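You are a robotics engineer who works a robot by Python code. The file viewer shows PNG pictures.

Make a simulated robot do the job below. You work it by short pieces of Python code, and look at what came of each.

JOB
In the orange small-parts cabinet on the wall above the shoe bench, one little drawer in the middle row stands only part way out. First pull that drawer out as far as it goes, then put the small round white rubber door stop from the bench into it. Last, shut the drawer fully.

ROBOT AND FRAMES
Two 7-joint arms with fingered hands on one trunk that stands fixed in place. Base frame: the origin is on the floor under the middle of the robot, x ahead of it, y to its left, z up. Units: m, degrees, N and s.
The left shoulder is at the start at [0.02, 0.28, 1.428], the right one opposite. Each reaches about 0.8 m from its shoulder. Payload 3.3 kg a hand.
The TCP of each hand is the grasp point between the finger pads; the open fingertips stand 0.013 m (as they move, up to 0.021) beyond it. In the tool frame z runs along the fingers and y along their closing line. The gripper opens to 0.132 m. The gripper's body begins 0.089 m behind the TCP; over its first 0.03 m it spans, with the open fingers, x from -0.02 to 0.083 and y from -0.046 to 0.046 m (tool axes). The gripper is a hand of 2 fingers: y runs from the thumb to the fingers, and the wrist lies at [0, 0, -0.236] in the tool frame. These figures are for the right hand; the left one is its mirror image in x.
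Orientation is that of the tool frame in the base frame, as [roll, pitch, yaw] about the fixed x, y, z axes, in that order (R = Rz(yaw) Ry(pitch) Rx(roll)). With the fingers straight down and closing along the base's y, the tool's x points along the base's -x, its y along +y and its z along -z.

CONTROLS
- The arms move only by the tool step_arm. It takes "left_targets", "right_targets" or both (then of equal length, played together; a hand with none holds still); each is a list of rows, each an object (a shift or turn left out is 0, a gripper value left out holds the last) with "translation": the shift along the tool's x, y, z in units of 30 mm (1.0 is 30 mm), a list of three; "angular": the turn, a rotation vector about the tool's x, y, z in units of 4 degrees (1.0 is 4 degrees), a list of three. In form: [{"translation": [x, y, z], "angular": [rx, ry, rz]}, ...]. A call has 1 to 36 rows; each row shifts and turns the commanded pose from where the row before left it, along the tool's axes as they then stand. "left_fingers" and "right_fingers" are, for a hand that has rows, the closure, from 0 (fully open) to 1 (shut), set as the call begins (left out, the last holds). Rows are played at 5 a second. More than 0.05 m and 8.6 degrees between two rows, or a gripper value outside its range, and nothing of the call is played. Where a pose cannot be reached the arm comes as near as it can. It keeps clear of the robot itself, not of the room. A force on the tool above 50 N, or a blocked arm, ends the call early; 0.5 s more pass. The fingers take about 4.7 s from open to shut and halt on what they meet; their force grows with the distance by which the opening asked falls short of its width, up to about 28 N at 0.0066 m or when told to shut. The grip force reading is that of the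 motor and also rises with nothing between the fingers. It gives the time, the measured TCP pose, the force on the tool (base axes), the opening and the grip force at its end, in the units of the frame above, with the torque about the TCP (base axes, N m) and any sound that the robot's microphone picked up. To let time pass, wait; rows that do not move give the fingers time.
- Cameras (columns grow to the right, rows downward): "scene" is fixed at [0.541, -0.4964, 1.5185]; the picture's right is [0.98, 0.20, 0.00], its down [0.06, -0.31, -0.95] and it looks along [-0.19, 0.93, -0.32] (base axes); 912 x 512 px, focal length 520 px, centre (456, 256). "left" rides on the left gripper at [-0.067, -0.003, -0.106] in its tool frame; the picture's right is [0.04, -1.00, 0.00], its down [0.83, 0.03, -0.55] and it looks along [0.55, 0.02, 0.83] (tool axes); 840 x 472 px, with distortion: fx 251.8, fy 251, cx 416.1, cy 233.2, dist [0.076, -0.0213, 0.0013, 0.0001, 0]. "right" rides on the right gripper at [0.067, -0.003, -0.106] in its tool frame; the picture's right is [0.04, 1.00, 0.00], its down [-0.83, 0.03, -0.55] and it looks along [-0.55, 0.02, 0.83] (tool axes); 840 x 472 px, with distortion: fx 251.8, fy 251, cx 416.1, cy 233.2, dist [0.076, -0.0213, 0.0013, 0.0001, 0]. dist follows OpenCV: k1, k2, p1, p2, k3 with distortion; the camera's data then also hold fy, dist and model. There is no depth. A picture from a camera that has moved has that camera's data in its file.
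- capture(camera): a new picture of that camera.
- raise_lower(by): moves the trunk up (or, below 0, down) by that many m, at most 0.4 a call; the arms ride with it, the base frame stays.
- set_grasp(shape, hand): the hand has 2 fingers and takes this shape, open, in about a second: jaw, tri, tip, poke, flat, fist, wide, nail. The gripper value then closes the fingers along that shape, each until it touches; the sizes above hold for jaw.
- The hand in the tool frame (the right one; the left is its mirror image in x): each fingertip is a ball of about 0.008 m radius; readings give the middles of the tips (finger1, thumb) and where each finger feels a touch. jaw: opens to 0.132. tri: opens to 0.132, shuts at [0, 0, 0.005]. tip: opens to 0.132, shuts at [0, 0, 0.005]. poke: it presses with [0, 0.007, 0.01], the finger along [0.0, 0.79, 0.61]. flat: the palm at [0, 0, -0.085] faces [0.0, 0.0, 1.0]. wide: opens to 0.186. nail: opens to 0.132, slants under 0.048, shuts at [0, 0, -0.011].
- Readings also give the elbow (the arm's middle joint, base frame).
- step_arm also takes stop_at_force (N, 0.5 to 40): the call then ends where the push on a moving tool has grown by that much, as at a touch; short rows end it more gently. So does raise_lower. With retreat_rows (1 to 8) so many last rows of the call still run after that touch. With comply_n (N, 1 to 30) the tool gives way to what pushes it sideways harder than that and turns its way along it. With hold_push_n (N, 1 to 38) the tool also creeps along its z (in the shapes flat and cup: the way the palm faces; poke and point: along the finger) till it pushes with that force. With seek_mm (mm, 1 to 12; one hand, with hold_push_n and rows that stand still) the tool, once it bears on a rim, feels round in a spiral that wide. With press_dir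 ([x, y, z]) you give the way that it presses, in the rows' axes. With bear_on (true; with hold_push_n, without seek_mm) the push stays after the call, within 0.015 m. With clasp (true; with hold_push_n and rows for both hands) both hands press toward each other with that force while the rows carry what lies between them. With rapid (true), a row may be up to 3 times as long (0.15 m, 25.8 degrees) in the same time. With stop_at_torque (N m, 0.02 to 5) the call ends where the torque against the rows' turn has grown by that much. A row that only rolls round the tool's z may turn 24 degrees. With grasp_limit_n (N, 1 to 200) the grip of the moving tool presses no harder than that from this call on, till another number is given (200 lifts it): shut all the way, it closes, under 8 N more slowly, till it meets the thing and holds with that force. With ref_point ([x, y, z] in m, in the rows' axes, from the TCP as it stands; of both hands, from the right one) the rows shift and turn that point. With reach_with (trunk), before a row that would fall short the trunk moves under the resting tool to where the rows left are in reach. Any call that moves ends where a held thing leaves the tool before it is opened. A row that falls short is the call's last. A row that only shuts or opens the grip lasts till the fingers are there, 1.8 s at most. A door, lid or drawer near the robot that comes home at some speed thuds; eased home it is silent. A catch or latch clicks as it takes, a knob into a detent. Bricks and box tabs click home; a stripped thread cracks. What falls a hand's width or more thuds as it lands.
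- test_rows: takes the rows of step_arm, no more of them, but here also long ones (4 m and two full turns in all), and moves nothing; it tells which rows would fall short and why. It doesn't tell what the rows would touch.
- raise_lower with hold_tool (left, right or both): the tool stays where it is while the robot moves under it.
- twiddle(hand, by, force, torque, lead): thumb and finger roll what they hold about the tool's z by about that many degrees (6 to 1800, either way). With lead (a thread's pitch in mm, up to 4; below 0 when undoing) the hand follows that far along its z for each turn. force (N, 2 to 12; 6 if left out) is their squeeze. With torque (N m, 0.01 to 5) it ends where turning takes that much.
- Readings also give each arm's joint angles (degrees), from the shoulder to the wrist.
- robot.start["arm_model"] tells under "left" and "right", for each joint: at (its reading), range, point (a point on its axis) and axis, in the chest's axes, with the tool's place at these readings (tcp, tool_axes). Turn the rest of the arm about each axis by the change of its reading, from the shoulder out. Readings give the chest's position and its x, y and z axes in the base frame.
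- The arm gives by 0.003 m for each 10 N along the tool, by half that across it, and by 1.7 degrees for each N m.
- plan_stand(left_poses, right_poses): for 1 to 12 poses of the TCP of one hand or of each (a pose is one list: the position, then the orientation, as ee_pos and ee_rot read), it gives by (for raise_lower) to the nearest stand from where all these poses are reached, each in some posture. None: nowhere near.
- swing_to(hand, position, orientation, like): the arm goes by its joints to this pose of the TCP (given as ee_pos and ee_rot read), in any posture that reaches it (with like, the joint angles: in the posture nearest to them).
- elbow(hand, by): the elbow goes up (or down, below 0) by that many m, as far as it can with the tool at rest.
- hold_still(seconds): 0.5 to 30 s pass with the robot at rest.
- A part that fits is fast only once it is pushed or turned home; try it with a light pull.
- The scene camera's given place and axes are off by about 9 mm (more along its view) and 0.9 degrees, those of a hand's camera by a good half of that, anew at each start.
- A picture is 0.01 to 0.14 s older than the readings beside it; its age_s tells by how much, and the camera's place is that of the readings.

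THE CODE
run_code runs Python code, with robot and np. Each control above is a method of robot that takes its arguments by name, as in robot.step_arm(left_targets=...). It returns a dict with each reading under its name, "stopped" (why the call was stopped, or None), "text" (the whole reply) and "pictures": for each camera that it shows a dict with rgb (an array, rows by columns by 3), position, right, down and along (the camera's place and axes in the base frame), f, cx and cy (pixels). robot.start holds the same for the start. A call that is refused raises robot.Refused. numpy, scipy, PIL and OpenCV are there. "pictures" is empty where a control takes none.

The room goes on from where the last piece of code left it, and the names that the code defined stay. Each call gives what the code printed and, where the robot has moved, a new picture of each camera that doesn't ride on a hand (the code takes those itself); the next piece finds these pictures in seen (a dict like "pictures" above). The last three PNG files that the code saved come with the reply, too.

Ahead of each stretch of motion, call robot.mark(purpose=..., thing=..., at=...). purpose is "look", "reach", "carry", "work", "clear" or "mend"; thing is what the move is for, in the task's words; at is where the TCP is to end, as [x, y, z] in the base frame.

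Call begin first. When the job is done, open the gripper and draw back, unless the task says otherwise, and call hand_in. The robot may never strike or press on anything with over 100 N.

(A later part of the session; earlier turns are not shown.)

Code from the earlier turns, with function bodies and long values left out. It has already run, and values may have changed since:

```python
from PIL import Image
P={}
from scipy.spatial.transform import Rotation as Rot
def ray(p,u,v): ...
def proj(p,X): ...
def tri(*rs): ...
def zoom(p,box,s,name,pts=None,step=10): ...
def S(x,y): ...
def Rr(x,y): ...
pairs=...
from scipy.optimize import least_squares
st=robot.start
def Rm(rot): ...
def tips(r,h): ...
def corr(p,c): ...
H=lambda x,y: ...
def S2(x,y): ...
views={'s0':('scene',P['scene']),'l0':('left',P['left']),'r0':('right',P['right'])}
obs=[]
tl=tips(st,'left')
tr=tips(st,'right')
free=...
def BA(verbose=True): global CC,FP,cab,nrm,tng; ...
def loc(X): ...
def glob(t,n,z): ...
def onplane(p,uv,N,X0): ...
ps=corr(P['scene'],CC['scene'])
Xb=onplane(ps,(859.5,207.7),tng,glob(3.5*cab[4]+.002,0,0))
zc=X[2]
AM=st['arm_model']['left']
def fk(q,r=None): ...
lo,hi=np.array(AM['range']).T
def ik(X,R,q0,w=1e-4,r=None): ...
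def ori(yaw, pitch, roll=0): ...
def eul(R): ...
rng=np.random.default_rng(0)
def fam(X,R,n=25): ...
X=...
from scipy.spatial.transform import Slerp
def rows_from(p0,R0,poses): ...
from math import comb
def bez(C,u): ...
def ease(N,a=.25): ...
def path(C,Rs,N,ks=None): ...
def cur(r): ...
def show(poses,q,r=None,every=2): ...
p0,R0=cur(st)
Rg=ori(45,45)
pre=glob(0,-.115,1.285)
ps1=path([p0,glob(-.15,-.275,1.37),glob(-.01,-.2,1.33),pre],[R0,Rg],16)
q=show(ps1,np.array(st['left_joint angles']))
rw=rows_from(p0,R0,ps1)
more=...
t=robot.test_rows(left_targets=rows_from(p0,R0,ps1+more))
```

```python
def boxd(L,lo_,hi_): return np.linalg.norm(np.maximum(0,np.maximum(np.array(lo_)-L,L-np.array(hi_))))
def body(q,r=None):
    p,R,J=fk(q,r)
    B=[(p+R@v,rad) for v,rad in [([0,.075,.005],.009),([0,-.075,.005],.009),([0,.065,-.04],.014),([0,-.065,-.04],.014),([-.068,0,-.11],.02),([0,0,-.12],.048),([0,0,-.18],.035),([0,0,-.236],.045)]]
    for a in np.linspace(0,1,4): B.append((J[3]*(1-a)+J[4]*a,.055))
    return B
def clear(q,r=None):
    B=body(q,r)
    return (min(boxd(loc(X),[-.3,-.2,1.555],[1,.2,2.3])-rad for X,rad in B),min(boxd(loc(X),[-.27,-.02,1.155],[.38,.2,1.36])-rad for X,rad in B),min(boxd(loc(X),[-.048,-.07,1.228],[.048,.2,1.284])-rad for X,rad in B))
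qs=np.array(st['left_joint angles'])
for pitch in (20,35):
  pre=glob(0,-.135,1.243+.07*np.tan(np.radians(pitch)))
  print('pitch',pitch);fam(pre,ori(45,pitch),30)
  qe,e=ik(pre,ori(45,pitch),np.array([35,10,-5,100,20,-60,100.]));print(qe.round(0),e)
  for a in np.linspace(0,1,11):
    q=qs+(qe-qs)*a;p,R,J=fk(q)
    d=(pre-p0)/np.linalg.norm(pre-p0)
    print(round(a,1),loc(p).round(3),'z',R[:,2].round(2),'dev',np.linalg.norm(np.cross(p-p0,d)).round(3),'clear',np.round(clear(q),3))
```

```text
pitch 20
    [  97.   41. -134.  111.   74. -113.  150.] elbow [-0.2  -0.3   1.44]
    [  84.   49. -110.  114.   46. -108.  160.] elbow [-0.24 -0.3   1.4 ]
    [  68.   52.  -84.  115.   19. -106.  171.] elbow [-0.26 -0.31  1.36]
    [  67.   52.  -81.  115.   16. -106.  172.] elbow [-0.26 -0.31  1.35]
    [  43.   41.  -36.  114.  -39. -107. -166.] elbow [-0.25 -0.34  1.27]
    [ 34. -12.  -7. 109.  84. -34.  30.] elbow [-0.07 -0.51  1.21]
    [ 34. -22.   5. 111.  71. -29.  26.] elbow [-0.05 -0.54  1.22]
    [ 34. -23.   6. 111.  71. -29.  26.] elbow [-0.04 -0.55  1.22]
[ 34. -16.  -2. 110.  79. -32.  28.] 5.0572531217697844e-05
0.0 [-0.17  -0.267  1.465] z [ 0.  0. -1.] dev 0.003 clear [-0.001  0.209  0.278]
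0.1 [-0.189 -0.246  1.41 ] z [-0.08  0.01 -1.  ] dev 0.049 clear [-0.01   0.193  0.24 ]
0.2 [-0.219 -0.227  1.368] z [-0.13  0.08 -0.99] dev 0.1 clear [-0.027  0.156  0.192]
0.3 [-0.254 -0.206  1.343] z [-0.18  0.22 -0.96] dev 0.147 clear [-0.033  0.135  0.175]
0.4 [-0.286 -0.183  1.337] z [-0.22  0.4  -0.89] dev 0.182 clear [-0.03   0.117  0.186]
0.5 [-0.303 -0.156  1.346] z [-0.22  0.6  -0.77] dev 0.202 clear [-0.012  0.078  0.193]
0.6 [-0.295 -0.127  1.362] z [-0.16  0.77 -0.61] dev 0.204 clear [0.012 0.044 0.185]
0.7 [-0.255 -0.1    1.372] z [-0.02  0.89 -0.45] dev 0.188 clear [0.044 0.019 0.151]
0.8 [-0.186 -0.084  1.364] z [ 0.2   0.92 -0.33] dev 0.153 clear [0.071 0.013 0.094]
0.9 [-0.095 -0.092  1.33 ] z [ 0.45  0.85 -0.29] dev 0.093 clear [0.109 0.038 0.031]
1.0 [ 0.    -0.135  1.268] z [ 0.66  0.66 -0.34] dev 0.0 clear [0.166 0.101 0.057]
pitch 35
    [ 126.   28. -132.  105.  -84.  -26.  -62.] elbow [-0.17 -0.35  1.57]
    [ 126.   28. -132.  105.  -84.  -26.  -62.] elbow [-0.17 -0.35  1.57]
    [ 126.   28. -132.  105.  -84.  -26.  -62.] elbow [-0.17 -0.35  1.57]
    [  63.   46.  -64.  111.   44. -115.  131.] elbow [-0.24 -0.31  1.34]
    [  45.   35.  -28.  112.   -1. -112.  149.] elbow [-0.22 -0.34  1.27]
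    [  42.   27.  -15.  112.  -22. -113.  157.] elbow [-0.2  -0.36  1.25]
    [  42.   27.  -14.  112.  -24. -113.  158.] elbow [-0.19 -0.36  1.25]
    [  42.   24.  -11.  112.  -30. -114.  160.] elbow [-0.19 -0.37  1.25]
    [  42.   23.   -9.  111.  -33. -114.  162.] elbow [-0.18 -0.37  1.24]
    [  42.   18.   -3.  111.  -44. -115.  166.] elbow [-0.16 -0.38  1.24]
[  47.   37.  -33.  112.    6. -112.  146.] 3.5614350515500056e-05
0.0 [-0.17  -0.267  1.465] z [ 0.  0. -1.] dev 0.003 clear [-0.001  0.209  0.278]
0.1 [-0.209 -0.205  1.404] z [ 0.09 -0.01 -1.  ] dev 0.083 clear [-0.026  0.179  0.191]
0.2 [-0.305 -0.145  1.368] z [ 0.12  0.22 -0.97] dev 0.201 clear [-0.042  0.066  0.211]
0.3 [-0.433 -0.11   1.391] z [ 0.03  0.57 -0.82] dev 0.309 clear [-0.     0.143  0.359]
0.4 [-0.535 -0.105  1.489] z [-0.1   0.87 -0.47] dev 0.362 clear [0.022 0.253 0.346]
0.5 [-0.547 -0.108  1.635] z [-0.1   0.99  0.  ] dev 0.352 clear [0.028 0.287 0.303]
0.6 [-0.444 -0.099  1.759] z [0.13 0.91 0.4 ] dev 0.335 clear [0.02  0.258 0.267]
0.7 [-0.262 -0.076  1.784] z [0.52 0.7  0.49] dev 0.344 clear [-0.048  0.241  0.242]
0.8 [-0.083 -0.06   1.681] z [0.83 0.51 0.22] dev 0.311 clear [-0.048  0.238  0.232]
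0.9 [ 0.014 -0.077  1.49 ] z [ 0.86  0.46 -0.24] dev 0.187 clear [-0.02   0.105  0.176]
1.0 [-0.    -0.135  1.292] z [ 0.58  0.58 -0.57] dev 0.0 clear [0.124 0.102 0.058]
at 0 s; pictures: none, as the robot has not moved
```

```python
def seq(dz,pg,pp):
    Rg=ori(45,pg);ph=p0-[0,0,dz]
    pre=glob(0,-.063,1.247)-Rg[:,2]*.05
    a=path([ph,(ph+pre)/2,pre],[R0,Rg],6)
    Xs=np.array([.5825,.253,.916]);Rs=ori(-5,pp)
    b=[(glob(0,-.063,1.247),Rg),(glob(0,-.10,1.247),Rg),(glob(0,-.13,1.247),Rg)]
    c=path([b[-1][0],glob(0,-.18,1.25),glob(.1,-.22,1.1),Xs],[Rg,ori(10,pp),Rs,Rs],8)
    ov=glob(0,-.06,1.312)
    d=path([Xs,Xs+[0,0,.2],glob(.08,-.22,1.35),ov],[Rs,Rs,Rs,ori(10,pp),ori(45,pp)],9)
    e=[(glob(0,-.045,1.25),ori(45,pp)),(ov,ori(45,pp)),(glob(0,-.135,1.305),ori(35,pp)),(glob(0,-.13,1.265),ori(35,pp)),(glob(0,-.01,1.265),ori(35,45))]
    return a+b+c+d+e
for dz in (.1,.15,.2,.25):
  for pg,pp in ((50,50),(60,50)):
    sq=seq(dz,pg,pp)
    t=robot.test_rows(left_targets=rows_from(p0,R0,[(p+[0,0,dz],R) for p,R in sq]))
    print(dz,pg,pp,t['text'].split('\n')[0])
rr=dict(st);rr['chest position']=np.array(st['chest position'])-[0,0,.18]
show(seq(.18,60,50),qs,r=rr,every=1)
```

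```text
0.1 50 50 left hand would fall short: row 8, 9, 10, 11, 12, 13, 14, 15, 16, 17, 18, 19, 20, 21, 22, 23 (row 8: the arm would meet the robot's body; short by 0.01 m and 0.0 degrees; another posture of the arm reaches the last pose; with reach_with the robot looks for a place from which the rows are in reach)
0.1 60 50 left hand would fall short: row 9, 11, 12, 13, 14, 15, 16, 17, 18, 19, 20, 21, 22 (row 9: the arm would meet the robot's body; short by 0.01 m and 0.0 degrees; another posture of the arm reaches the last pose; with reach_with the robot looks for a place from which the rows are in reach)
0.15 50 50 left hand would fall short: row 8, 10, 11, 12, 13, 14, 15, 16, 17, 18, 19, 20, 21, 22 (row 8: the arm would meet the robot's body; short by 0.013 m and 0.0 degrees; another posture of the arm reaches the last pose; with reach_with the robot looks for a place from which the rows are in reach)
0.15 60 50 left hand would fall short: row 10, 12, 13, 14, 15, 16, 17, 18, 19, 20, 21, 22 (row 10: the arm would meet the robot's body; short by 0.008 m and 2.0 degrees; another posture of the arm reaches the last pose; with reach_with the robot looks for a place from which the rows are in reach)
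0.2 50 50 left hand would fall short: row 9, 11, 12, 13, 14, 15, 16, 17, 18, 19, 20, 21, 22 (row 9: the arm would meet the robot's body; short by 0.028 m and 0.0 degrees; another posture of the arm reaches the last pose; with reach_with the robot looks for a place from which the rows are in reach)
0.2 60 50 left hand would fall short: row 11, 13, 14, 15, 16, 17, 18, 19, 20, 21 (row 11: the arm would meet the robot's body; short by 0.036 m and 10.0 degrees; another posture of the arm reaches the last pose; with reach_with the robot looks for a place from which the rows are in reach)
0.25 50 50 left hand would fall short: row 10, 14, 15, 16, 17, 18, 19, 20, 21 (row 10: the arm would meet the robot's body; short by 0.015 m and 4.0 degrees; another posture of the arm reaches the last pose; with reach_with the robot looks for a place from which the rows are in reach)
0.25 60 50 left hand would fall short: row 5, 6, 7, 11, 14, 15, 16, 17, 18, 19, 20, 21 (row 5: joint 3 at its end (1 is at the shoulder); short by 0.019 m and 4.0 degrees; another posture of the arm reaches the last pose; with reach_with the robot looks for a place from which the rows are in reach)
0 tcp [-0.157 -0.251  1.283] cam [-0.103 -0.193  1.395] j6 [-0.16 -0.26  1.52] j5 [-0.22 -0.28  1.54] el [-0.19 -0.48  1.51] [159.   4. 123.  76.  81.  73. -61.] 0.0
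1 tcp [-0.121 -0.213  1.284] cam [-0.081 -0.16   1.405] j6 [-0.13 -0.25  1.52] j5 [-0.19 -0.28  1.54] el [-0.18 -0.47  1.51] [156.   2. 125.  72.  74.  67. -55.] 0.0
2 tcp [-0.085 -0.176  1.286] cam [-0.059 -0.13   1.414] j6 [-0.1  -0.24  1.51] j5 [-0.16 -0.27  1.54] el [-0.16 -0.47  1.5 ] [152.   0. 127.  68.  66.  62. -48.] 0.0
3 tcp [-0.048 -0.138  1.288] cam [-0.035 -0.103  1.421] j6 [-0.06 -0.22  1.51] j5 [-0.11 -0.26  1.53] el [-0.14 -0.46  1.48] [148.  -1. 130.  62.  57.  60. -40.] 0.0
4 tcp [-0.012 -0.101  1.29 ] cam [-0.009 -0.079  1.426] j6 [-0.02 -0.21  1.5 ] j5 [-0.07 -0.25  1.52] el [-0.12 -0.44  1.46] [142.  -1. 134.  53.  47.  60. -31.] 0.0
5 tcp [-0.    -0.088  1.29 ] cam [-0.    -0.071  1.427] j6 [-0.   -0.21  1.49] j5 [-0.05 -0.25  1.51] el [-0.11 -0.43  1.45] [139.  -0. 136.  48.  43.  61. -29.] 0.0
6 tcp [ 0.    -0.063  1.247] cam [ 0.    -0.046  1.384] j6 [-0.   -0.18  1.45] j5 [-0.05 -0.23  1.47] el [-0.1  -0.42  1.43] [134.   1. 134.  49.  41.  55. -30.] 0.0
7 tcp [-0.    -0.1    1.247] cam [ 0.    -0.083  1.384] j6 [-0.   -0.22  1.45] j5 [-0.05 -0.27  1.48] el [-0.09 -0.46  1.45] [139.  -8. 130.  64.  43.  48. -31.] 0.0
8 tcp [ 0.    -0.13   1.247] cam [ 0.    -0.113  1.384] j6 [-0.   -0.25  1.45] j5 [-0.04 -0.3   1.48] el [-0.07 -0.49  1.46] [142. -15. 129.  74.  44.  45. -31.] 0.0
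9 tcp [ 0.003 -0.145  1.243] cam [ 0.003 -0.131  1.38 ] j6 [-0.01 -0.27  1.45] j5 [-0.05 -0.32  1.48] el [-0.07 -0.51  1.47] [144. -19. 127.  82.  45.  38. -36.] 0.0
10 tcp [ 0.025 -0.173  1.209] cam [ 0.025 -0.168  1.346] j6 [-0.02 -0.3   1.4 ] j5 [-0.05 -0.35  1.44] el [-0.07 -0.55  1.47] [149. -23. 137.  99.  36.  23. -55.] 0.0
11 tcp [ 0.057 -0.192  1.154] cam [ 0.053 -0.198  1.292] j6 [-0.03 -0.32  1.34] j5 [-0.06 -0.35  1.39] el [-0.06 -0.54  1.47] [147. -23. 141. 111.  37.   2. -73.] 0.0
12 tcp [ 0.089 -0.204  1.097] cam [ 0.084 -0.209  1.234] j6 [-0.01 -0.32  1.28] j5 [-0.04 -0.35  1.34] el [-0.04 -0.52  1.44] [139. -22. 144. 111.  37.  -8. -78.] 0.0
13 tcp [ 0.118 -0.211  1.038] cam [ 0.113 -0.215  1.175] j6 [ 0.   -0.31  1.22] j5 [-0.02 -0.33  1.28] el [-0.02 -0.49  1.4 ] [129. -20. 147. 106.  37. -15. -83.] 0.0
14 tcp [ 0.146 -0.214  0.977] cam [ 0.14  -0.218  1.115] j6 [ 0.03 -0.31  1.16] j5 [ 0.01 -0.33  1.22] el [ 0.   -0.48  1.35] [118. -23. 147.  99.  33. -20. -76.] 0.0018
15 tcp [ 0.165 -0.214  0.931] cam [ 0.159 -0.218  1.069] j6 [ 0.05 -0.31  1.11] j5 [ 0.03 -0.33  1.18] el [ 0.01 -0.47  1.31] [109. -23. 147.  91.  28. -21. -71.] 0.005
16 tcp [ 0.171 -0.213  0.916] cam [ 0.165 -0.218  1.054] j6 [ 0.05 -0.31  1.1 ] j5 [ 0.04 -0.33  1.16] el [ 0.02 -0.47  1.3 ] [106. -23. 147.  88.  27. -21. -69.] 0.0049
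17 tcp [ 0.171 -0.213  0.933] cam [ 0.165 -0.218  1.071] j6 [ 0.05 -0.3   1.11] j5 [ 0.04 -0.33  1.18] el [ 0.01 -0.47  1.31] [109. -23. 147.  89.  28. -20. -70.] 0.0061
18 tcp [ 0.168 -0.213  0.985] cam [ 0.162 -0.218  1.123] j6 [ 0.05 -0.3   1.17] j5 [ 0.03 -0.32  1.23] el [ 0.   -0.48  1.35] [117. -23. 147.  94.  33. -16. -73.] 0.0073
19 tcp [ 0.157 -0.212  1.062] cam [ 0.151 -0.217  1.2  ] j6 [ 0.04 -0.31  1.24] j5 [ 0.01 -0.33  1.3 ] el [-0.02 -0.5   1.41] [130. -23. 147.  99.  37.  -8. -76.] 0.003
20 tcp [ 0.138 -0.207  1.137] cam [ 0.133 -0.212  1.275] j6 [ 0.02 -0.3   1.32] j5 [-0.01 -0.33  1.37] el [-0.04 -0.52  1.44] [140. -22. 144.  99.  42.   1. -77.] 0.0
21 tcp [ 0.113 -0.195  1.21 ] cam [ 0.108 -0.2    1.347] j6 [ 0.   -0.3   1.39] j5 [-0.04 -0.34  1.43] el [-0.07 -0.53  1.47] [148. -20. 141.  96.  45.  13. -74.] 0.0
22 tcp [ 0.078 -0.169  1.274] cam [ 0.074 -0.175  1.411] j6 [-0.01 -0.29  1.45] j5 [-0.06 -0.33  1.49] el [-0.09 -0.53  1.49] [153. -17. 138.  88.  44.  25. -66.] 0.0
23 tcp [ 0.035 -0.119  1.312] cam [ 0.033 -0.126  1.45 ] j6 [-0.01 -0.26  1.49] j5 [-0.06 -0.31  1.51] el [-0.1  -0.51  1.49] [150. -12. 137.  75.  36.  39. -53.] 0.0
24 tcp [ 0.008 -0.075  1.315] cam [ 0.007 -0.082  1.452] j6 [-0.   -0.23  1.5 ] j5 [-0.05 -0.28  1.51] el [-0.1  -0.47  1.47] [144.  -8. 137.  62.  28.  48. -46.] 0.0
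25 tcp [ 0.    -0.06   1.312] cam [-0.    -0.067  1.45 ] j6 [-0.   -0.21  1.49] j5 [-0.04 -0.27  1.5 ] el [-0.1  -0.46  1.46] [141.  -5. 137.  57.  25.  52. -43.] 0.0
26 tcp [-0.    -0.045  1.25 ] cam [-0.    -0.052  1.388] j6 [-0.   -0.2   1.43] j5 [-0.03 -0.26  1.45] el [-0.08 -0.45  1.45] [137.  -7. 136.  65.  23.  41. -44.] 0.0
27 tcp [ 0.    -0.06   1.312] cam [-0.    -0.067  1.45 ] j6 [-0.   -0.21  1.49] j5 [-0.04 -0.27  1.5 ] el [-0.1  -0.46  1.46] [141.  -5. 137.  57.  24.  52. -44.] 0.0
28 tcp [ 0.    -0.135  1.305] cam [-1.000e-03 -1.420e-01  1.443e+00] j6 [-0.03 -0.28  1.49] j5 [-0.06 -0.34  1.51] el [-0.1  -0.54  1.49] [154. -17. 137.  85.  30.  38. -52.] 0.0
29 tcp [ 0.    -0.13   1.265] cam [-1.000e-03 -1.370e-01  1.403e+00] j6 [-0.03 -0.28  1.45] j5 [-0.06 -0.34  1.47] el [-0.08 -0.53  1.49] [151. -19. 137.  91.  29.  30. -53.] 0.0
30 tcp [-0.    -0.01   1.265] cam [-0.003 -0.029  1.401] j6 [-0.03 -0.17  1.43] j5 [-0.06 -0.23  1.45] el [-0.1  -0.43  1.45] [137.  -1. 136.  62.  24.  33. -54.] 0.0
at 0 s; pictures: scene
```

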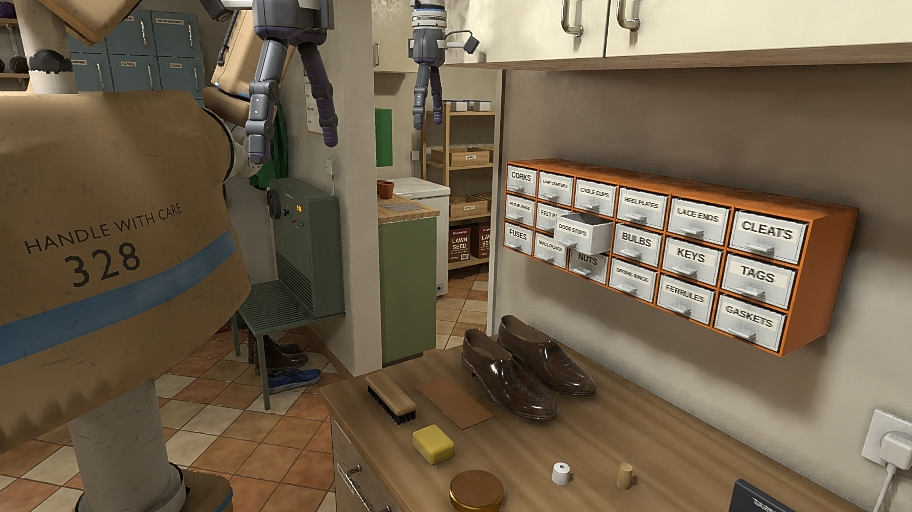

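```python
import time
PA=np.array(AM['point']);AX=np.array(AM['axis']);AX/=np.linalg.norm(AX,axis=1)[:,None];Q0=np.array(AM['at'])
def fkb(Q,r=None):
    r=r or st
    Rc=np.array(r['chest axes']).T;pc=np.array(r['chest position']);N=len(Q)
    Rt=np.tile(Rc,(N,1,1));pt=np.tile(pc,(N,1));J=[]
    for i in range(7):
        J.append(Rt@PA[i]+pt)
        a=AX[i];K=np.array([[0,-a[2],a[1]],[a[2],0,-a[0]],[-a[1],a[0],0]]);th=np.radians(Q[:,i]-Q0[i])[:,None,None]
        Ri=np.eye(3)+np.sin(th)*K+(1-np.cos(th))*(K@K)
        pt=pt+np.einsum('nij,nj->ni',Rt,PA[i]-Ri@PA[i]);Rt=Rt@Ri
    return Rt@np.array(AM['tcp'])+pt,Rt@np.array(AM['tool_axes']).T,np.stack(J,1)
BV=np.array([[0,.06,.005],[0,-.06,.005],[-.068,0,-.11],[0,0,-.12],[0,0,-.18],[0,0,-.236]]);BR_=np.array([.01,.01,.02,.048,.035,.045,.055,.055,.055])
def locb(X): d=X-cab[:3]; return np.stack([d@tng,d@nrm,X[...,2]],-1)
def clearb(p,R,J):
    B=np.concatenate([p[:,None]+np.einsum('nij,kj->nki',R,BV),J[:,[4]],(J[:,[4]]+J[:,[3]])/2,J[:,[3]]],1);L=locb(B)
    return np.stack([np.linalg.norm(np.maximum(0,np.maximum(np.array(a)-L,L-np.array(b))),axis=2)-BR_ for a,b in (([-.3,-.2,1.555],[1,.2,2.3]),([-.27,-.02,1.155],[.38,.2,1.36]),([-.048,-.07,1.228],[.048,.2,1.284]))],1)
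def opt(pre,Rp,qe0,q2min=-10,N=14,wq=.25):
    qe,e=ik(pre,Rp,qe0)
    Qi=qs+(qe-qs)*np.linspace(0,1,N+1)[1:,None]
    def f(x):
        Q=np.vstack([qs,x.reshape(N,7)]);p,R,J=fkb(Q)
        c=clearb(p,R,J)[1:]
        l=lo+4;l[1]=q2min
        return np.concatenate([np.diff(p,axis=0).ravel()*6,np.diff(R,axis=0).ravel()*.7,np.radians(np.diff(Q,axis=0)).ravel()*wq,np.diff(p,2,axis=0).ravel()*10,
          (p[-1]-pre)*100,(R[-1]-Rp).ravel()*20,np.maximum(0,.03-c).ravel()*10,np.maximum(0,l-Q[1:]).ravel()*.2,np.maximum(0,Q[1:]-hi+4).ravel()*.2])
    s=least_squares(f,Qi.ravel(),max_nfev=60)
    return np.vstack([qs,s.x.reshape(N,7)]),s.cost
res={}
for roll in (90,0):
  for q2m in (-12,-3):
    pre=glob(0,-.125,1.245);Rp=ori(45,0,roll)
    Q,c=opt(pre,Rp,np.array([22,0,-15,100,62,-18,70-roll]),q2m);res[roll,q2m]=Q
    p,R,J=fkb(Q);cl=clearb(p,R,J).min(2)
    print('roll',roll,q2m,c)
    for i in range(0,len(Q),2): print(Q[i].round(0),loc(p[i]).round(3),'z',R[i][:,2].round(2),'y',R[i][:,1].round(2),cl[i].round(3))
    sq=list(zip(p[1:],Rot.from_matrix(R[1:]).as_matrix()))+[(glob(0,-.067,1.243),Rp),(glob(0,-.16,1.243),Rp)]
    print(robot.test_rows(left_targets=rows_from(p0,R0,sq))['text'])
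```

```text
roll 90 -12 0.5580561434637789
[161.   3. 122.  78.  84.  76. -64.] [-0.17  -0.267  1.465] z [ 0.  0. -1.] y [0. 1. 0.] [-0.001  0.218  0.276]
[ 145.  -12.   89.  108.   80.   35. -116.] [-0.174 -0.234  1.412] z [ 0.33  0.09 -0.94] y [0.21 0.96 0.17] [0.02  0.162 0.225]
[ 130.  -12.   83.  118.   80.    8. -131.] [-0.173 -0.176  1.367] z [ 0.5   0.25 -0.83] y [0.2  0.9  0.39] [0.045 0.1   0.176]
[ 113.  -12.   83.  123.   80.  -25. -136.] [-0.165 -0.118  1.328] z [ 0.65  0.4  -0.65] y [0.13 0.77 0.62] [0.07  0.046 0.112]
[ 56. -12.  44. 125.  80. -64. -91.] [-0.142 -0.086  1.298] z [ 0.75  0.54 -0.37] y [0.02 0.54 0.84] [0.13  0.027 0.07 ]
[ 35. -12.  22. 122.  63. -52. -57.] [-0.101 -0.09   1.28 ] z [ 0.71  0.62 -0.33] y [0.07 0.4  0.91] [0.182 0.035 0.043]
[ 22. -12.   7. 115.  54. -33. -39.] [-0.051 -0.106  1.263] z [ 0.7   0.69 -0.19] y [0.05 0.21 0.98] [0.223 0.06  0.033]
[ 16. -12.  -2. 103.  50. -11. -30.] [-0.    -0.125  1.245] z [ 0.71  0.71 -0.  ] y [0. 0. 1.] [0.24  0.09  0.044]
left hand would fall short: row 9, 10, 11, 12, 13, 14, 15, 16 (row 9: the arm would meet the robot's body; short by 0.019 m and 5.0 degrees; another posture of the arm reaches the last pose; with reach_with the robot looks for a place from which the rows are in reach)
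left fingertips at the last pose, as now bent (base frame): [[0.501, 0.414, 1.319], [0.501, 0.414, 1.17]]
roll 90 -3 0.6999412322684729
[161.   3. 122.  78.  84.  76. -64.] [-0.17  -0.267  1.465] z [ 0.  0. -1.] y [0. 1. 0.] [-0.001  0.218  0.276]
[ 165.   -3.  110.  110.   58.   43. -124.] [-0.17  -0.239  1.411] z [ 0.4  -0.06 -0.91] y [0.26 0.96 0.06] [0.02  0.163 0.217]
[ 149.   -3.  103.  119.   64.   12. -140.] [-0.164 -0.181  1.363] z [ 0.59  0.09 -0.8 ] y [0.26 0.92 0.29] [0.047 0.1   0.17 ]
[ 127.   -3.   99.  124.   75.  -23. -149.] [-0.151 -0.122  1.323] z [ 0.74  0.27 -0.62] y [0.17 0.82 0.55] [0.064 0.046 0.107]
[ 44.  -3.  37. 125.  80. -83. -75.] [-0.128 -0.088  1.293] z [ 0.85  0.41 -0.33] y [0.04 0.58 0.81] [0.15  0.028 0.058]
[ 30.  -3.  15. 122.  67. -62. -48.] [-0.09  -0.093  1.277] z [ 0.77  0.54 -0.34] y [0.09 0.44 0.89] [0.181 0.036 0.039]
[ 20.  -3.  -1. 116.  62. -39. -33.] [-0.045 -0.108  1.261] z [ 0.73  0.65 -0.2 ] y [0.05 0.24 0.97] [0.223 0.06  0.03 ]
[ 17.  -3. -13. 101.  62. -15. -25.] [-0.    -0.125  1.245] z [ 0.71  0.71 -0.  ] y [0. 0. 1.] [0.24  0.09  0.044]
left hand would fall short: row 10, 11, 12, 13, 14, 15, 16 (row 10: the arm would meet the robot's body; short by 0.01 m and 3.0 degrees; another posture of the arm reaches the last pose; with reach_with the robot looks for a place from which the rows are in reach)
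left fingertips at the last pose, as now bent (base frame): [[0.501, 0.414, 1.319], [0.501, 0.414, 1.17]]
roll 0 -12 0.5655423209039345
[161.   3. 122.  78.  84.  76. -64.] [-0.17  -0.267  1.465] z [ 0.  0. -1.] y [0. 1. 0.] [-0.001  0.218  0.276]
[145. -12.  96. 107.  75.  36. -99.] [-0.158 -0.233  1.392] z [ 0.28  0.07 -0.96] y [-0.01  1.    0.07] [0.021 0.162 0.211]
[ 130.  -12.   91.  117.   77.    6. -103.] [-0.144 -0.175  1.342] z [ 0.51  0.17 -0.84] y [-0.15  0.98  0.11] [0.044 0.107 0.144]
[113. -11.  90. 121.  80. -27. -99.] [-0.129 -0.12   1.304] z [ 0.69  0.3  -0.66] y [-0.29  0.95  0.13] [0.059 0.058 0.07 ]
[ 53. -12.  44. 123.  80. -73. -37.] [-0.107 -0.09   1.278] z [ 0.83  0.42 -0.38] y [-0.38  0.91  0.16] [0.14  0.033 0.028]
[ 33. -12.  23. 122.  61. -61.   9.] [-0.074 -0.098  1.266] z [ 0.78  0.51 -0.37] y [-0.5   0.86  0.14] [0.166 0.048 0.028]
[ 20. -12.   8. 117.  51. -37.  40.] [-0.037 -0.111  1.256] z [ 0.75  0.63 -0.21] y [-0.62  0.78  0.09] [0.19  0.069 0.032]
[ 16. -12.  -2. 103.  50. -11.  60.] [-0.    -0.125  1.245] z [ 0.71  0.71 -0.  ] y [-0.71  0.71  0.  ] [0.224 0.09  0.041]
left hand would fall short: row 11, 12, 13, 14, 15, 16 (row 11: the arm would meet the robot's body; short by 0.021 m and 6.0 degrees; another posture of the arm reaches the last pose; with reach_with the robot looks for a place from which the rows are in reach)
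left fingertips at the last pose, as now bent (base frame): [[0.449, 0.466, 1.246], [0.554, 0.361, 1.246]]
roll 0 -3 0.6844773624522158
[161.   3. 122.  78.  84.  76. -64.] [-0.17  -0.267  1.465] z [ 0.  0. -1.] y [0. 1. 0.] [-0.001  0.218  0.276]
[ 154.   -3.  106.  106.   69.   41. -100.] [-0.16  -0.236  1.386] z [ 0.31 -0.08 -0.95] y [-0.01  1.   -0.09] [0.025 0.164 0.207]
[ 139.   -3.  100.  115.   72.   10. -105.] [-0.145 -0.177  1.335] z [ 0.54  0.03 -0.84] y [-0.13  0.99 -0.05] [0.032 0.109 0.147]
[ 122.   -2.  100.  118.   78.  -23. -103.] [-0.128 -0.119  1.297] z [ 0.73  0.18 -0.66] y [-0.26  0.97 -0.02] [0.046 0.056 0.071]
[ 44.  -3.  37. 120.  80. -86. -20.] [-0.105 -0.088  1.273] z [ 0.87  0.32 -0.38] y [-0.33  0.94  0.04] [0.15  0.028 0.03 ]
[ 30.  -3.  16. 121.  66. -67.  19.] [-0.072 -0.096  1.264] z [ 0.79  0.47 -0.39] y [-0.48  0.87  0.07] [0.166 0.045 0.028]
[ 19.  -3.  -1. 116.  59. -42.  46.] [-0.036 -0.11   1.255] z [ 0.76  0.61 -0.22] y [-0.62  0.79  0.06] [0.19  0.068 0.033]
[ 17.  -3. -13. 102.  62. -15.  65.] [-0.    -0.125  1.245] z [ 0.71  0.71 -0.  ] y [-0.71  0.71  0.  ] [0.224 0.09  0.041]
left hand would fall short: row 11, 12, 13, 14, 15, 16 (row 11: the arm would meet the robot's body; short by 0.02 m and 6.0 degrees; another posture of the arm reaches the last pose; with reach_with the robot looks for a place from which the rows are in reach)
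left fingertips at the last pose, as now bent (base frame): [[0.449, 0.466, 1.246], [0.554, 0.361, 1.246]]
at 0 s; pictures: scene
```

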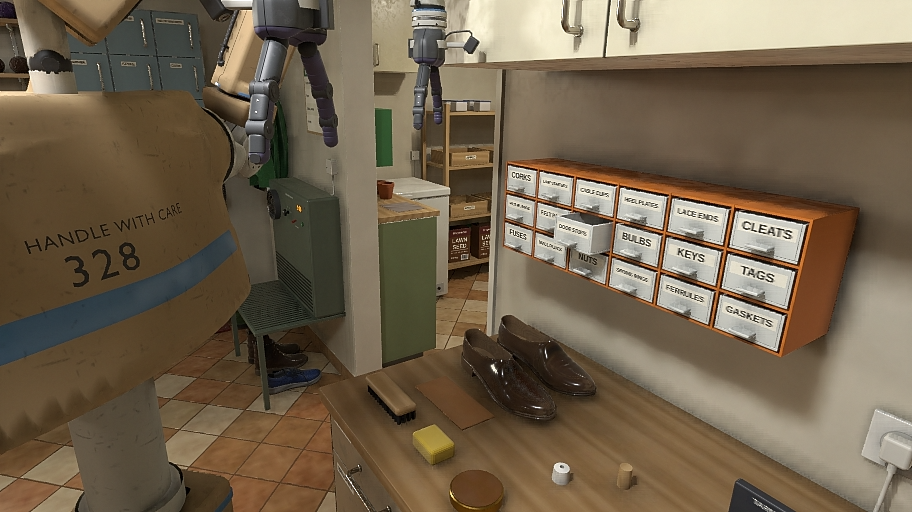

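```python
def wpath(W,Rs,ks,N):
    # path given for the wrist point
    return [(w+R[:,2]*.236,R) for w,R in path(W,Rs,N,ks)]
Rp=ori(45,0,90);pre=glob(0,-.125,1.245)
w0=p0-R0[:,2]*.236;w1=pre-Rp[:,2]*.236
print(w0,w1)
t0=time.time()
cands={}
for yv in (.44,.5,.56):
  for zv in (1.35,1.2):
    for Rn,Rv in (('a',ori(45,20,90)),('b',ori(30,30,110)),('c',ori(55,35,100))):
        sq=wpath([w0,[.24,.47,1.55],[.2,yv,zv],w1],[R0,Rv,Rp],[0,.5,1],24)
        tx=robot.test_rows(left_targets=rows_from(p0,R0,sq+[(glob(0,-.067,1.243),Rp),(glob(0,-.16,1.243),Rp)]))['text'].split('\n')[0]
        cands[yv,zv,Rn]=sq
        print(yv,zv,Rn,'max n',max(loc(p)[1] for p,R in sq).round(3),tx[:150],round(time.time()-t0))
```

```text
[0.3069119  0.4586119  1.69799928] [0.35718671 0.26944291 1.245     ]
0.44 1.35 a max n -0.106 left hand would fall short: row 13, 15, 16, 17, 18, 19, 20, 21, 22, 23, 24, 25, 26 (row 13: the arm would meet the robot's body; short by 0.021 m and  1
0.44 1.35 b max n -0.124 left hand would fall short: row 11, 12, 13, 14, 15, 16, 17, 18, 19, 20, 21, 22, 23, 24, 25, 26 (row 11: joint 5, 7 at its end (1 is at the shoulder);  2
0.44 1.35 c max n -0.124 left hand would fall short: row 11, 13, 14, 15, 16, 17, 18, 19, 20, 21, 22, 23, 24, 25, 26 (row 11: the arm would meet the robot's body; short by 0.01 4
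0.44 1.2 a max n -0.099 left hand would fall short: row 13, 16, 17, 18, 19, 20, 21, 22, 23, 24, 25, 26 (row 13: the arm would meet the robot's body; short by 0.024 m and 2.0  6
0.44 1.2 b max n -0.12 left hand would fall short: row 11, 12, 13, 14, 15, 16, 17, 18, 19, 20, 21, 22, 23, 24, 25, 26 (row 11: joint 5, 7 at its end (1 is at the shoulder);  7
0.44 1.2 c max n -0.122 left hand would fall short: row 13, 16, 17, 18, 19, 20, 21, 22, 23, 24, 25, 26 (row 13: the arm would meet the robot's body; short by 0.011 m and 2.0  8
0.5 1.35 a max n -0.09 left hand would fall short: row 13, 16, 17, 18, 19, 20, 21, 22, 23, 24, 25, 26 (row 13: the arm would meet the robot's body; short by 0.023 m and 2.0  9
0.5 1.35 b max n -0.109 left hand would fall short: row 10, 11, 12, 13, 14, 15, 16, 17, 18, 19, 20, 21, 22, 23, 24, 25, 26 (row 10: joint 5, 7 at its end (1 is at the shoulde 10
0.5 1.35 c max n -0.112 left hand would fall short: row 14, 16, 17, 18, 19, 20, 21, 22, 23, 24, 25, 26 (row 14: the arm would meet the robot's body; short by 0.022 m and 4.0  11
0.5 1.2 a max n -0.085 left hand would fall short: row 17, 18, 19, 20, 21, 22, 23, 24, 25, 26 (row 17: the arm would meet the robot's body; short by 0.015 m and 1.0 degrees; 12
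0.5 1.2 b max n -0.103 left hand would fall short: row 11, 12, 13, 14, 17, 18, 19, 20, 21, 22, 23, 24, 25, 26 (row 11: joint 5, 7 at its end (1 is at the shoulder); short by 13
0.5 1.2 c max n -0.106 left hand would fall short: row 15, 17, 18, 19, 20, 21, 22, 23, 24, 25, 26 (row 15: the arm would meet the robot's body; short by 0.026 m and 4.0 degr 14
0.56 1.35 a max n -0.074 left hand would fall short: row 15, 17, 18, 19, 20, 21, 22, 23, 24, 25, 26 (row 15: the arm would meet the robot's body; short by 0.025 m and 2.0 degr 16
0.56 1.35 b max n -0.094 left hand would fall short: row 10, 11, 12, 13, 15, 16, 17, 18, 19, 20, 21, 22, 23, 24, 25, 26 (row 10: joint 5, 7 at its end (1 is at the shoulder);  17
0.56 1.35 c max n -0.097 left hand would fall short: row 15, 17, 18, 19, 20, 21, 22, 23, 24, 25, 26 (row 15: the arm would meet the robot's body; short by 0.028 m and 4.0 degr 18
0.56 1.2 a max n -0.07 left hand would fall short: row 18, 19, 20, 21, 22, 23, 24, 25, 26 (row 18: the arm would meet the robot's body; short by 0.031 m and 2.0 degrees; ano 20
0.56 1.2 b max n -0.087 left hand would fall short: row 10, 11, 12, 13, 18, 19, 20, 21, 22, 23, 24, 25, 26 (row 10: joint 5, 7 at its end (1 is at the shoulder); short by 0.0 21
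0.56 1.2 c max n -0.09 left hand would fall short: row 16, 17, 18, 19, 20, 21, 22, 23, 24, 25, 26 (row 16: the arm would meet the robot's body; short by 0.009 m and 1.0 degr 22
at 0 s; pictures: scene
```

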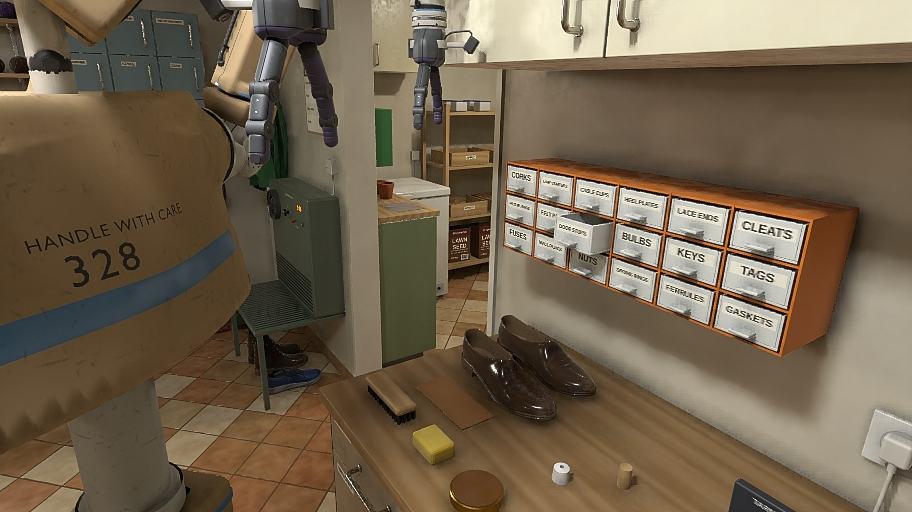

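```python
def T_(sq,dz): return robot.test_rows(left_targets=rows_from(p0,R0,[(p+[0,0,dz],R) for p,R in sq]))['text'].split('\n')[0][:170]
for dz in (.15,.2,.23):
  for yg,pg in ((45,55),(45,62),(40,55),(40,60)):
    Rg=ori(yg,pg);ph=p0-[0,0,dz];pre=glob(0,-.1,1.26)
    a=path([ph,(ph+pre)/2,pre],[R0,Rg],6)+[(glob(0,-n,1.247),Rg) for n in (.063,.1,.11,.12,.13,.14,.15,.16,.17)]
    print(dz,yg,pg,T_(a,dz))
```

```text
0.15 45 55 left hand would fall short: row 10, 14, 15 (row 10: the arm would meet the robot's body; short by 0.011 m and 0.0 degrees; another posture of the arm reaches the last pos
0.15 45 62 left hand would fall short: row 14 (row 14: the arm would meet the robot's body; short by 0.009 m and 0.0 degrees; another posture of the arm reaches the last pose; with 
0.15 40 55 left hand would fall short: row 10, 15 (row 10: the arm would meet the robot's body; short by 0.01 m and 0.0 degrees; another posture of the arm reaches the last pose; wi
0.15 40 60 left hand would fall short: row 13 (row 13: the arm would meet the robot's body; short by 0.009 m and 0.0 degrees; another posture of the arm reaches the last pose; with 
0.2 45 55 left hand would fall short: row 12 (row 12: the arm would meet the robot's body; short by 0.008 m and 0.0 degrees; another posture of the arm reaches the last pose; with 
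0.2 45 62 every row is in reach
0.2 40 55 left hand would fall short: row 12 (row 12: the arm would meet the robot's body; short by 0.01 m and 0.0 degrees; another posture of the arm reaches the last pose; with r
0.2 40 60 every row is in reach
0.23 45 55 left hand would fall short: row 14 (row 14: the arm would meet the robot's body; short by 0.007 m and 0.0 degrees; another posture of the arm reaches the last pose; with 
0.23 45 62 every row is in reach
0.23 40 55 left hand would fall short: row 14 (row 14: the arm would meet the robot's body; short by 0.008 m and 0.0 degrees; another posture of the arm reaches the last pose; with 
0.23 40 60 every row is in reach
at 0 s; pictures: scene
```

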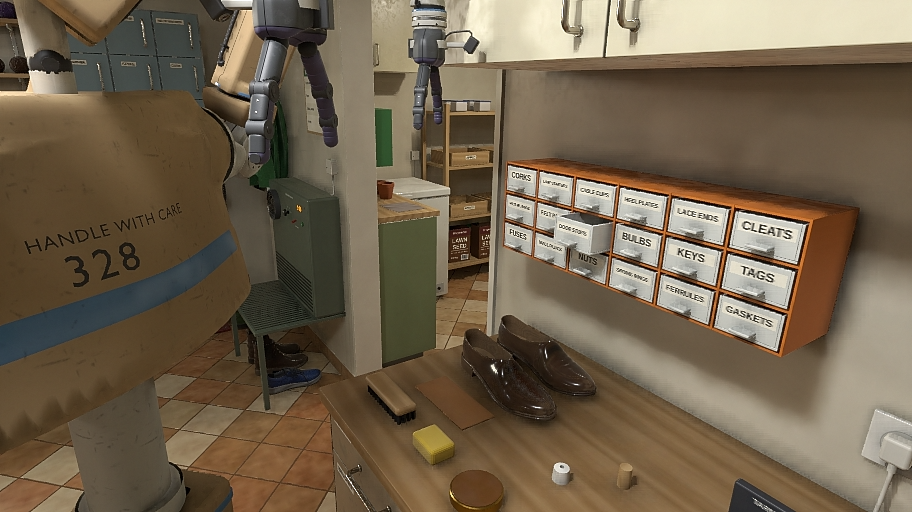

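```python
def seq(dz,yg,pg,ys,pp):
    Rg=ori(yg,pg);ph=p0-[0,0,dz];pre=glob(0,-.1,1.26)
    a=path([ph,(ph+pre)/2,pre],[R0,Rg],4)
    Xs=np.array([.5825,.253,.916]);Rs=ori(ys,pp)
    b=[(glob(0,-.063,1.247),Rg),(glob(0,-.12,1.247),Rg)]
    c=path([b[-1][0],glob(0,-.19,1.25),glob(.1,-.22,1.1),Xs],[Rg,ori(15,pg),ori(ys+10,pp),Rs],10,[0,.15,.5,1])
    ov=glob(0,-.06,1.31)
    d=path([Xs,Xs+[0,0,.2],glob(.1,-.2,1.35),ov],[Rs,Rs,ori(ys+15,pp),ori(45,pp)],10,[0,.3,.65,1])
    e=[(glob(0,-.045,1.25),ori(45,pp)),(ov,ori(45,pp)),(glob(0,-.135,1.305),ori(35,pp)),(glob(0,-.13,1.265),ori(35,pp)),(glob(0,-.01,1.265),ori(35,45))]
    return a+b+c+d+e
for dz in (.15,.2):
  for ys in (-25,-35,-45):
    print(dz,ys,T_(seq(dz,43,60,ys,50),dz))
```

```text
0.15 -25 left hand would fall short: row 29 (row 29: the arm would meet the robot's body; short by 0.009 m and 1.0 degrees; another posture of the arm reaches the last pose; with 
0.15 -35 left hand would fall short: row 29 (row 29: the arm would meet the robot's body; short by 0.019 m and 3.0 degrees; another posture of the arm reaches the last pose; with 
0.15 -45 left hand would fall short: row 29 (row 29: the arm would meet the robot's body; short by 0.028 m and 4.0 degrees; another posture of the arm reaches the last pose; with 
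0.2 -25 every row is in reach
0.2 -35 every row is in reach
0.2 -45 left hand would fall short: row 30 (row 30: the arm would meet the robot's body; short by 0.019 m and 0.0 degrees; another posture of the arm reaches the last pose; with
at 0 s; pictures: scene
```

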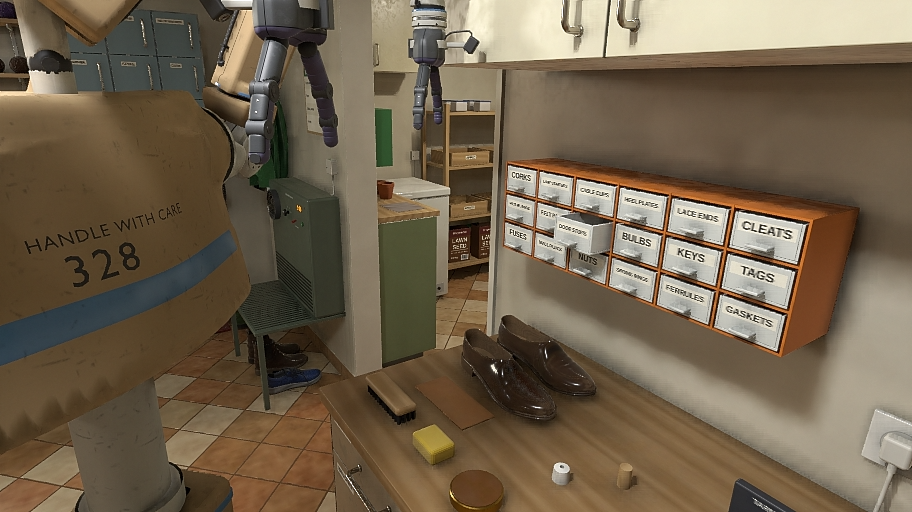

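```python
def rep(r):
    p,R=cur(r)
    print('t',r['time_s'],'stopped',r['stopped'],'| loc',loc(p).round(4),'rot',r['left_ee_rot'],'w',r['left_width'],'grip',r['left_grip_force'])
    F=np.array(r['left_contact_force']);print(' F(t,n,z)',np.round([F@tng,F@nrm,F[2]],1),'tq',r['left_wrist_torque'],'tips',r['left_fingertips'],[loc(x).round(4) for x in tips(r,'left')])
    J=fk(r['left_joint angles'],r)[2];print(' q',r['left_joint angles'],'j6',loc(J[5]).round(3),'j5',loc(J[4]).round(3),'el',loc(r['left_elbow']).round(3))
    for k in r:
        if k not in st: print(' ',k,r[k])
robot.mark(purpose='reach',thing='the part-open drawer in the middle row',at=glob(0,-.064,1.247).tolist())
r=robot.raise_lower(by=-.2);rep(r);print(r['chest position'],r['chest axes'],r['right_ee_pos'])
p1,R1=cur(r)
Rg=ori(45,60);pre=glob(0,-.105,1.262)
sq=path([p1,glob(-.08,-.21,1.258),glob(0,-.16,1.265),pre],[R1,Rg],14)
print(robot.test_rows(left_targets=rows_from(p1,R1,sq+[(glob(0,-n,1.247),Rg) for n in (.063,.1,.11,.12,.13,.14,.15)]))['text'])
show(sq,np.array(r['left_joint angles']),r=r);
```

```text
t 3.0 stopped None | loc [-0.1699 -0.2642  1.2636] rot [-179.9, -0.1, 180.0] w 0.1319 grip 0.0
 F(t,n,z) [ 0.8 -0.4  0.8] tq [0.03, -0.02, -0.05] tips [[-0.0005, 0.0739, 0.0046], [-0.0004, -0.0753, 0.005]] [array([-0.2218, -0.2115,  1.2589]), array([-0.1164, -0.3172,  1.2587])]
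 q [162.2, 2.9, 120.8, 79.3, 83.8, 75.2, -64.5] j6 [-0.17  -0.269  1.501] j5 [-0.234 -0.291  1.519] el [-0.194 -0.486  1.499]
[0.007, 0.0021, 1.2271] [[0.9998, 0.0, -0.02], [0.0, 1.0, -0.0018], [0.02, 0.0018, 0.9998]] [0.2845, 0.0102, 1.2633]
every row is in reach
left fingertips at the last pose, as now bent (base frame): [[0.455, 0.471, 1.244], [0.56, 0.366, 1.244]]
0 tcp [-0.167 -0.262  1.263] cam [-0.109 -0.204  1.374] j6 [-0.17 -0.26  1.5 ] j5 [-0.23 -0.29  1.52] el [-0.2  -0.48  1.5 ] [162.   4. 122.  78.  83.  75. -64.] 0.0
2 tcp [-0.145 -0.249  1.262] cam [-0.094 -0.192  1.377] j6 [-0.15 -0.26  1.5 ] j5 [-0.21 -0.29  1.52] el [-0.18 -0.48  1.49] [160.   1. 122.  78.  80.  70. -61.] 0.0
4 tcp [-0.106 -0.225  1.261] cam [-0.068 -0.172  1.383] j6 [-0.12 -0.26  1.49] j5 [-0.18 -0.29  1.52] el [-0.16 -0.49  1.49] [157.  -3. 123.  77.  73.  64. -55.] 0.0
6 tcp [-0.069 -0.199  1.262] cam [-0.043 -0.153  1.389] j6 [-0.08 -0.26  1.49] j5 [-0.14 -0.29  1.52] el [-0.13 -0.49  1.48] [154.  -6. 125.  75.  67.  59. -48.] 0.0
8 tcp [-0.034 -0.169  1.262] cam [-0.019 -0.133  1.394] j6 [-0.04 -0.25  1.48] j5 [-0.1  -0.29  1.51] el [-0.12 -0.49  1.47] [150.  -8. 128.  71.  59.  56. -40.] 0.0
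10 tcp [-0.007 -0.133  1.263] cam [-1.000e-03 -1.080e-01  1.398e+00] j6 [-0.01 -0.24  1.47] j5 [-0.07 -0.28  1.5 ] el [-0.1  -0.47  1.45] [146.  -7. 131.  63.  51.  55. -32.] 0.0
12 tcp [-0.    -0.108  1.262] cam [ 0.    -0.09   1.399] j6 [-0.   -0.23  1.47] j5 [-0.05 -0.27  1.49] el [-0.1  -0.46  1.44] [143.  -6. 131.  59.  47.  55. -28.] 0.0
13 tcp [-0.    -0.105  1.262] cam [ 0.    -0.088  1.399] j6 [-0.   -0.22  1.47] j5 [-0.05 -0.27  1.49] el [-0.1  -0.46  1.44] [142.  -6. 131.  58.  46.  55. -28.] 0.0
at 3 s; pictures: scene
```

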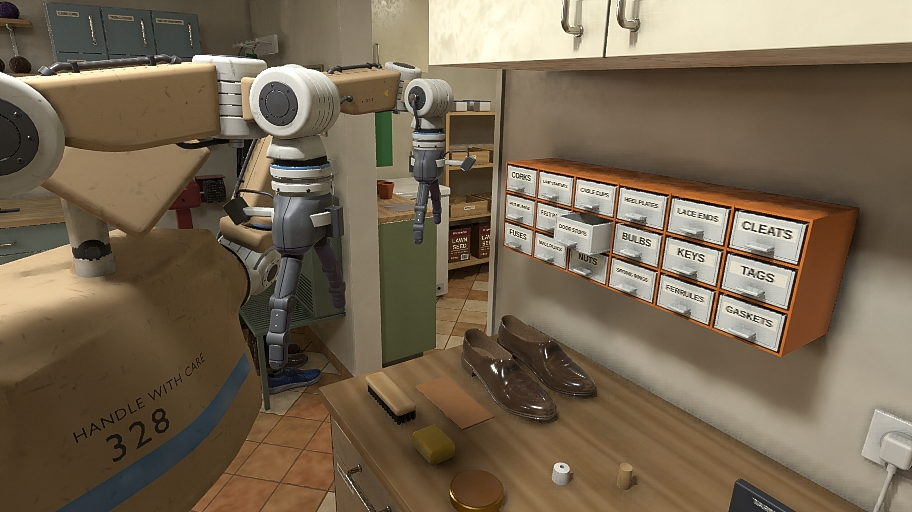

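```python
print('cupboard corner',loc(onplane(ps,(429,65),tng,glob(-.288,0,0))))
r=robot.step_arm(left_targets=rows_from(p1,R1,sq),left_fingers=0.62);rep(r)
pl=robot.capture(camera='left')['pictures']['left'];s1=robot.capture(camera='scene')['pictures']['scene'];r_pre=r
Image.fromarray(pl['rgb']).resize((1680,944),Image.LANCZOS).save('left.png')
plc=corr(pl,CC['left'])
pts=[FP[k] for k in('TL','TR','BR','BL')]+[glob(a,b,1.2436) for a in(-.015,.015) for b in(-.051,-.07)]+list(tips(r,'left'))
print(proj(plc,np.array(pts)).round(1))
zoom(pl,(300,40,540,260),5,'a.png',proj(plc,np.array(pts)),step=20)
zoom(s1,(470,150,640,290),8,'b.png',proj(ps,np.array(pts)))
```

```text
cupboard corner [-0.288      -0.18923035  1.55856002]
t 6.8 stopped None | loc [-2.0000e-04 -1.0620e-01  1.2642e+00] rot [-179.9, 30.0, -135.0] w 0.0502 grip 0.1
 F(t,n,z) [-0.6 -0.3 -0.3] tq [0.02, 0.04, 0.01] tips [[0.0004, 0.0327, 0.0051], [0.0003, -0.0342, 0.0049]] [array([-0.0329, -0.1039,  1.2595]), array([ 0.034 , -0.104 ,  1.2599])]
 q [143.9, -7.1, 131.7, 60.9, 44.8, 54.7, -29.7] j6 [-0.002 -0.229  1.472] j5 [-0.052 -0.275  1.493] el [-0.1   -0.463  1.448]
  left joints allow a turn about the tool's z of [170.0, -220.0]
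[[291.2  96.4]
 [544.7  85.4]
 [499.4 134.5]
 [339.2 142.7]
 [388.7 131.6]
 [390.6 167.7]
 [444.7 128.8]
 [445.8 165.1]
 [353.7 232.7]
 [490.8 227.3]]
at 7 s; pictures: scene, left.png, a.png, b.png
```

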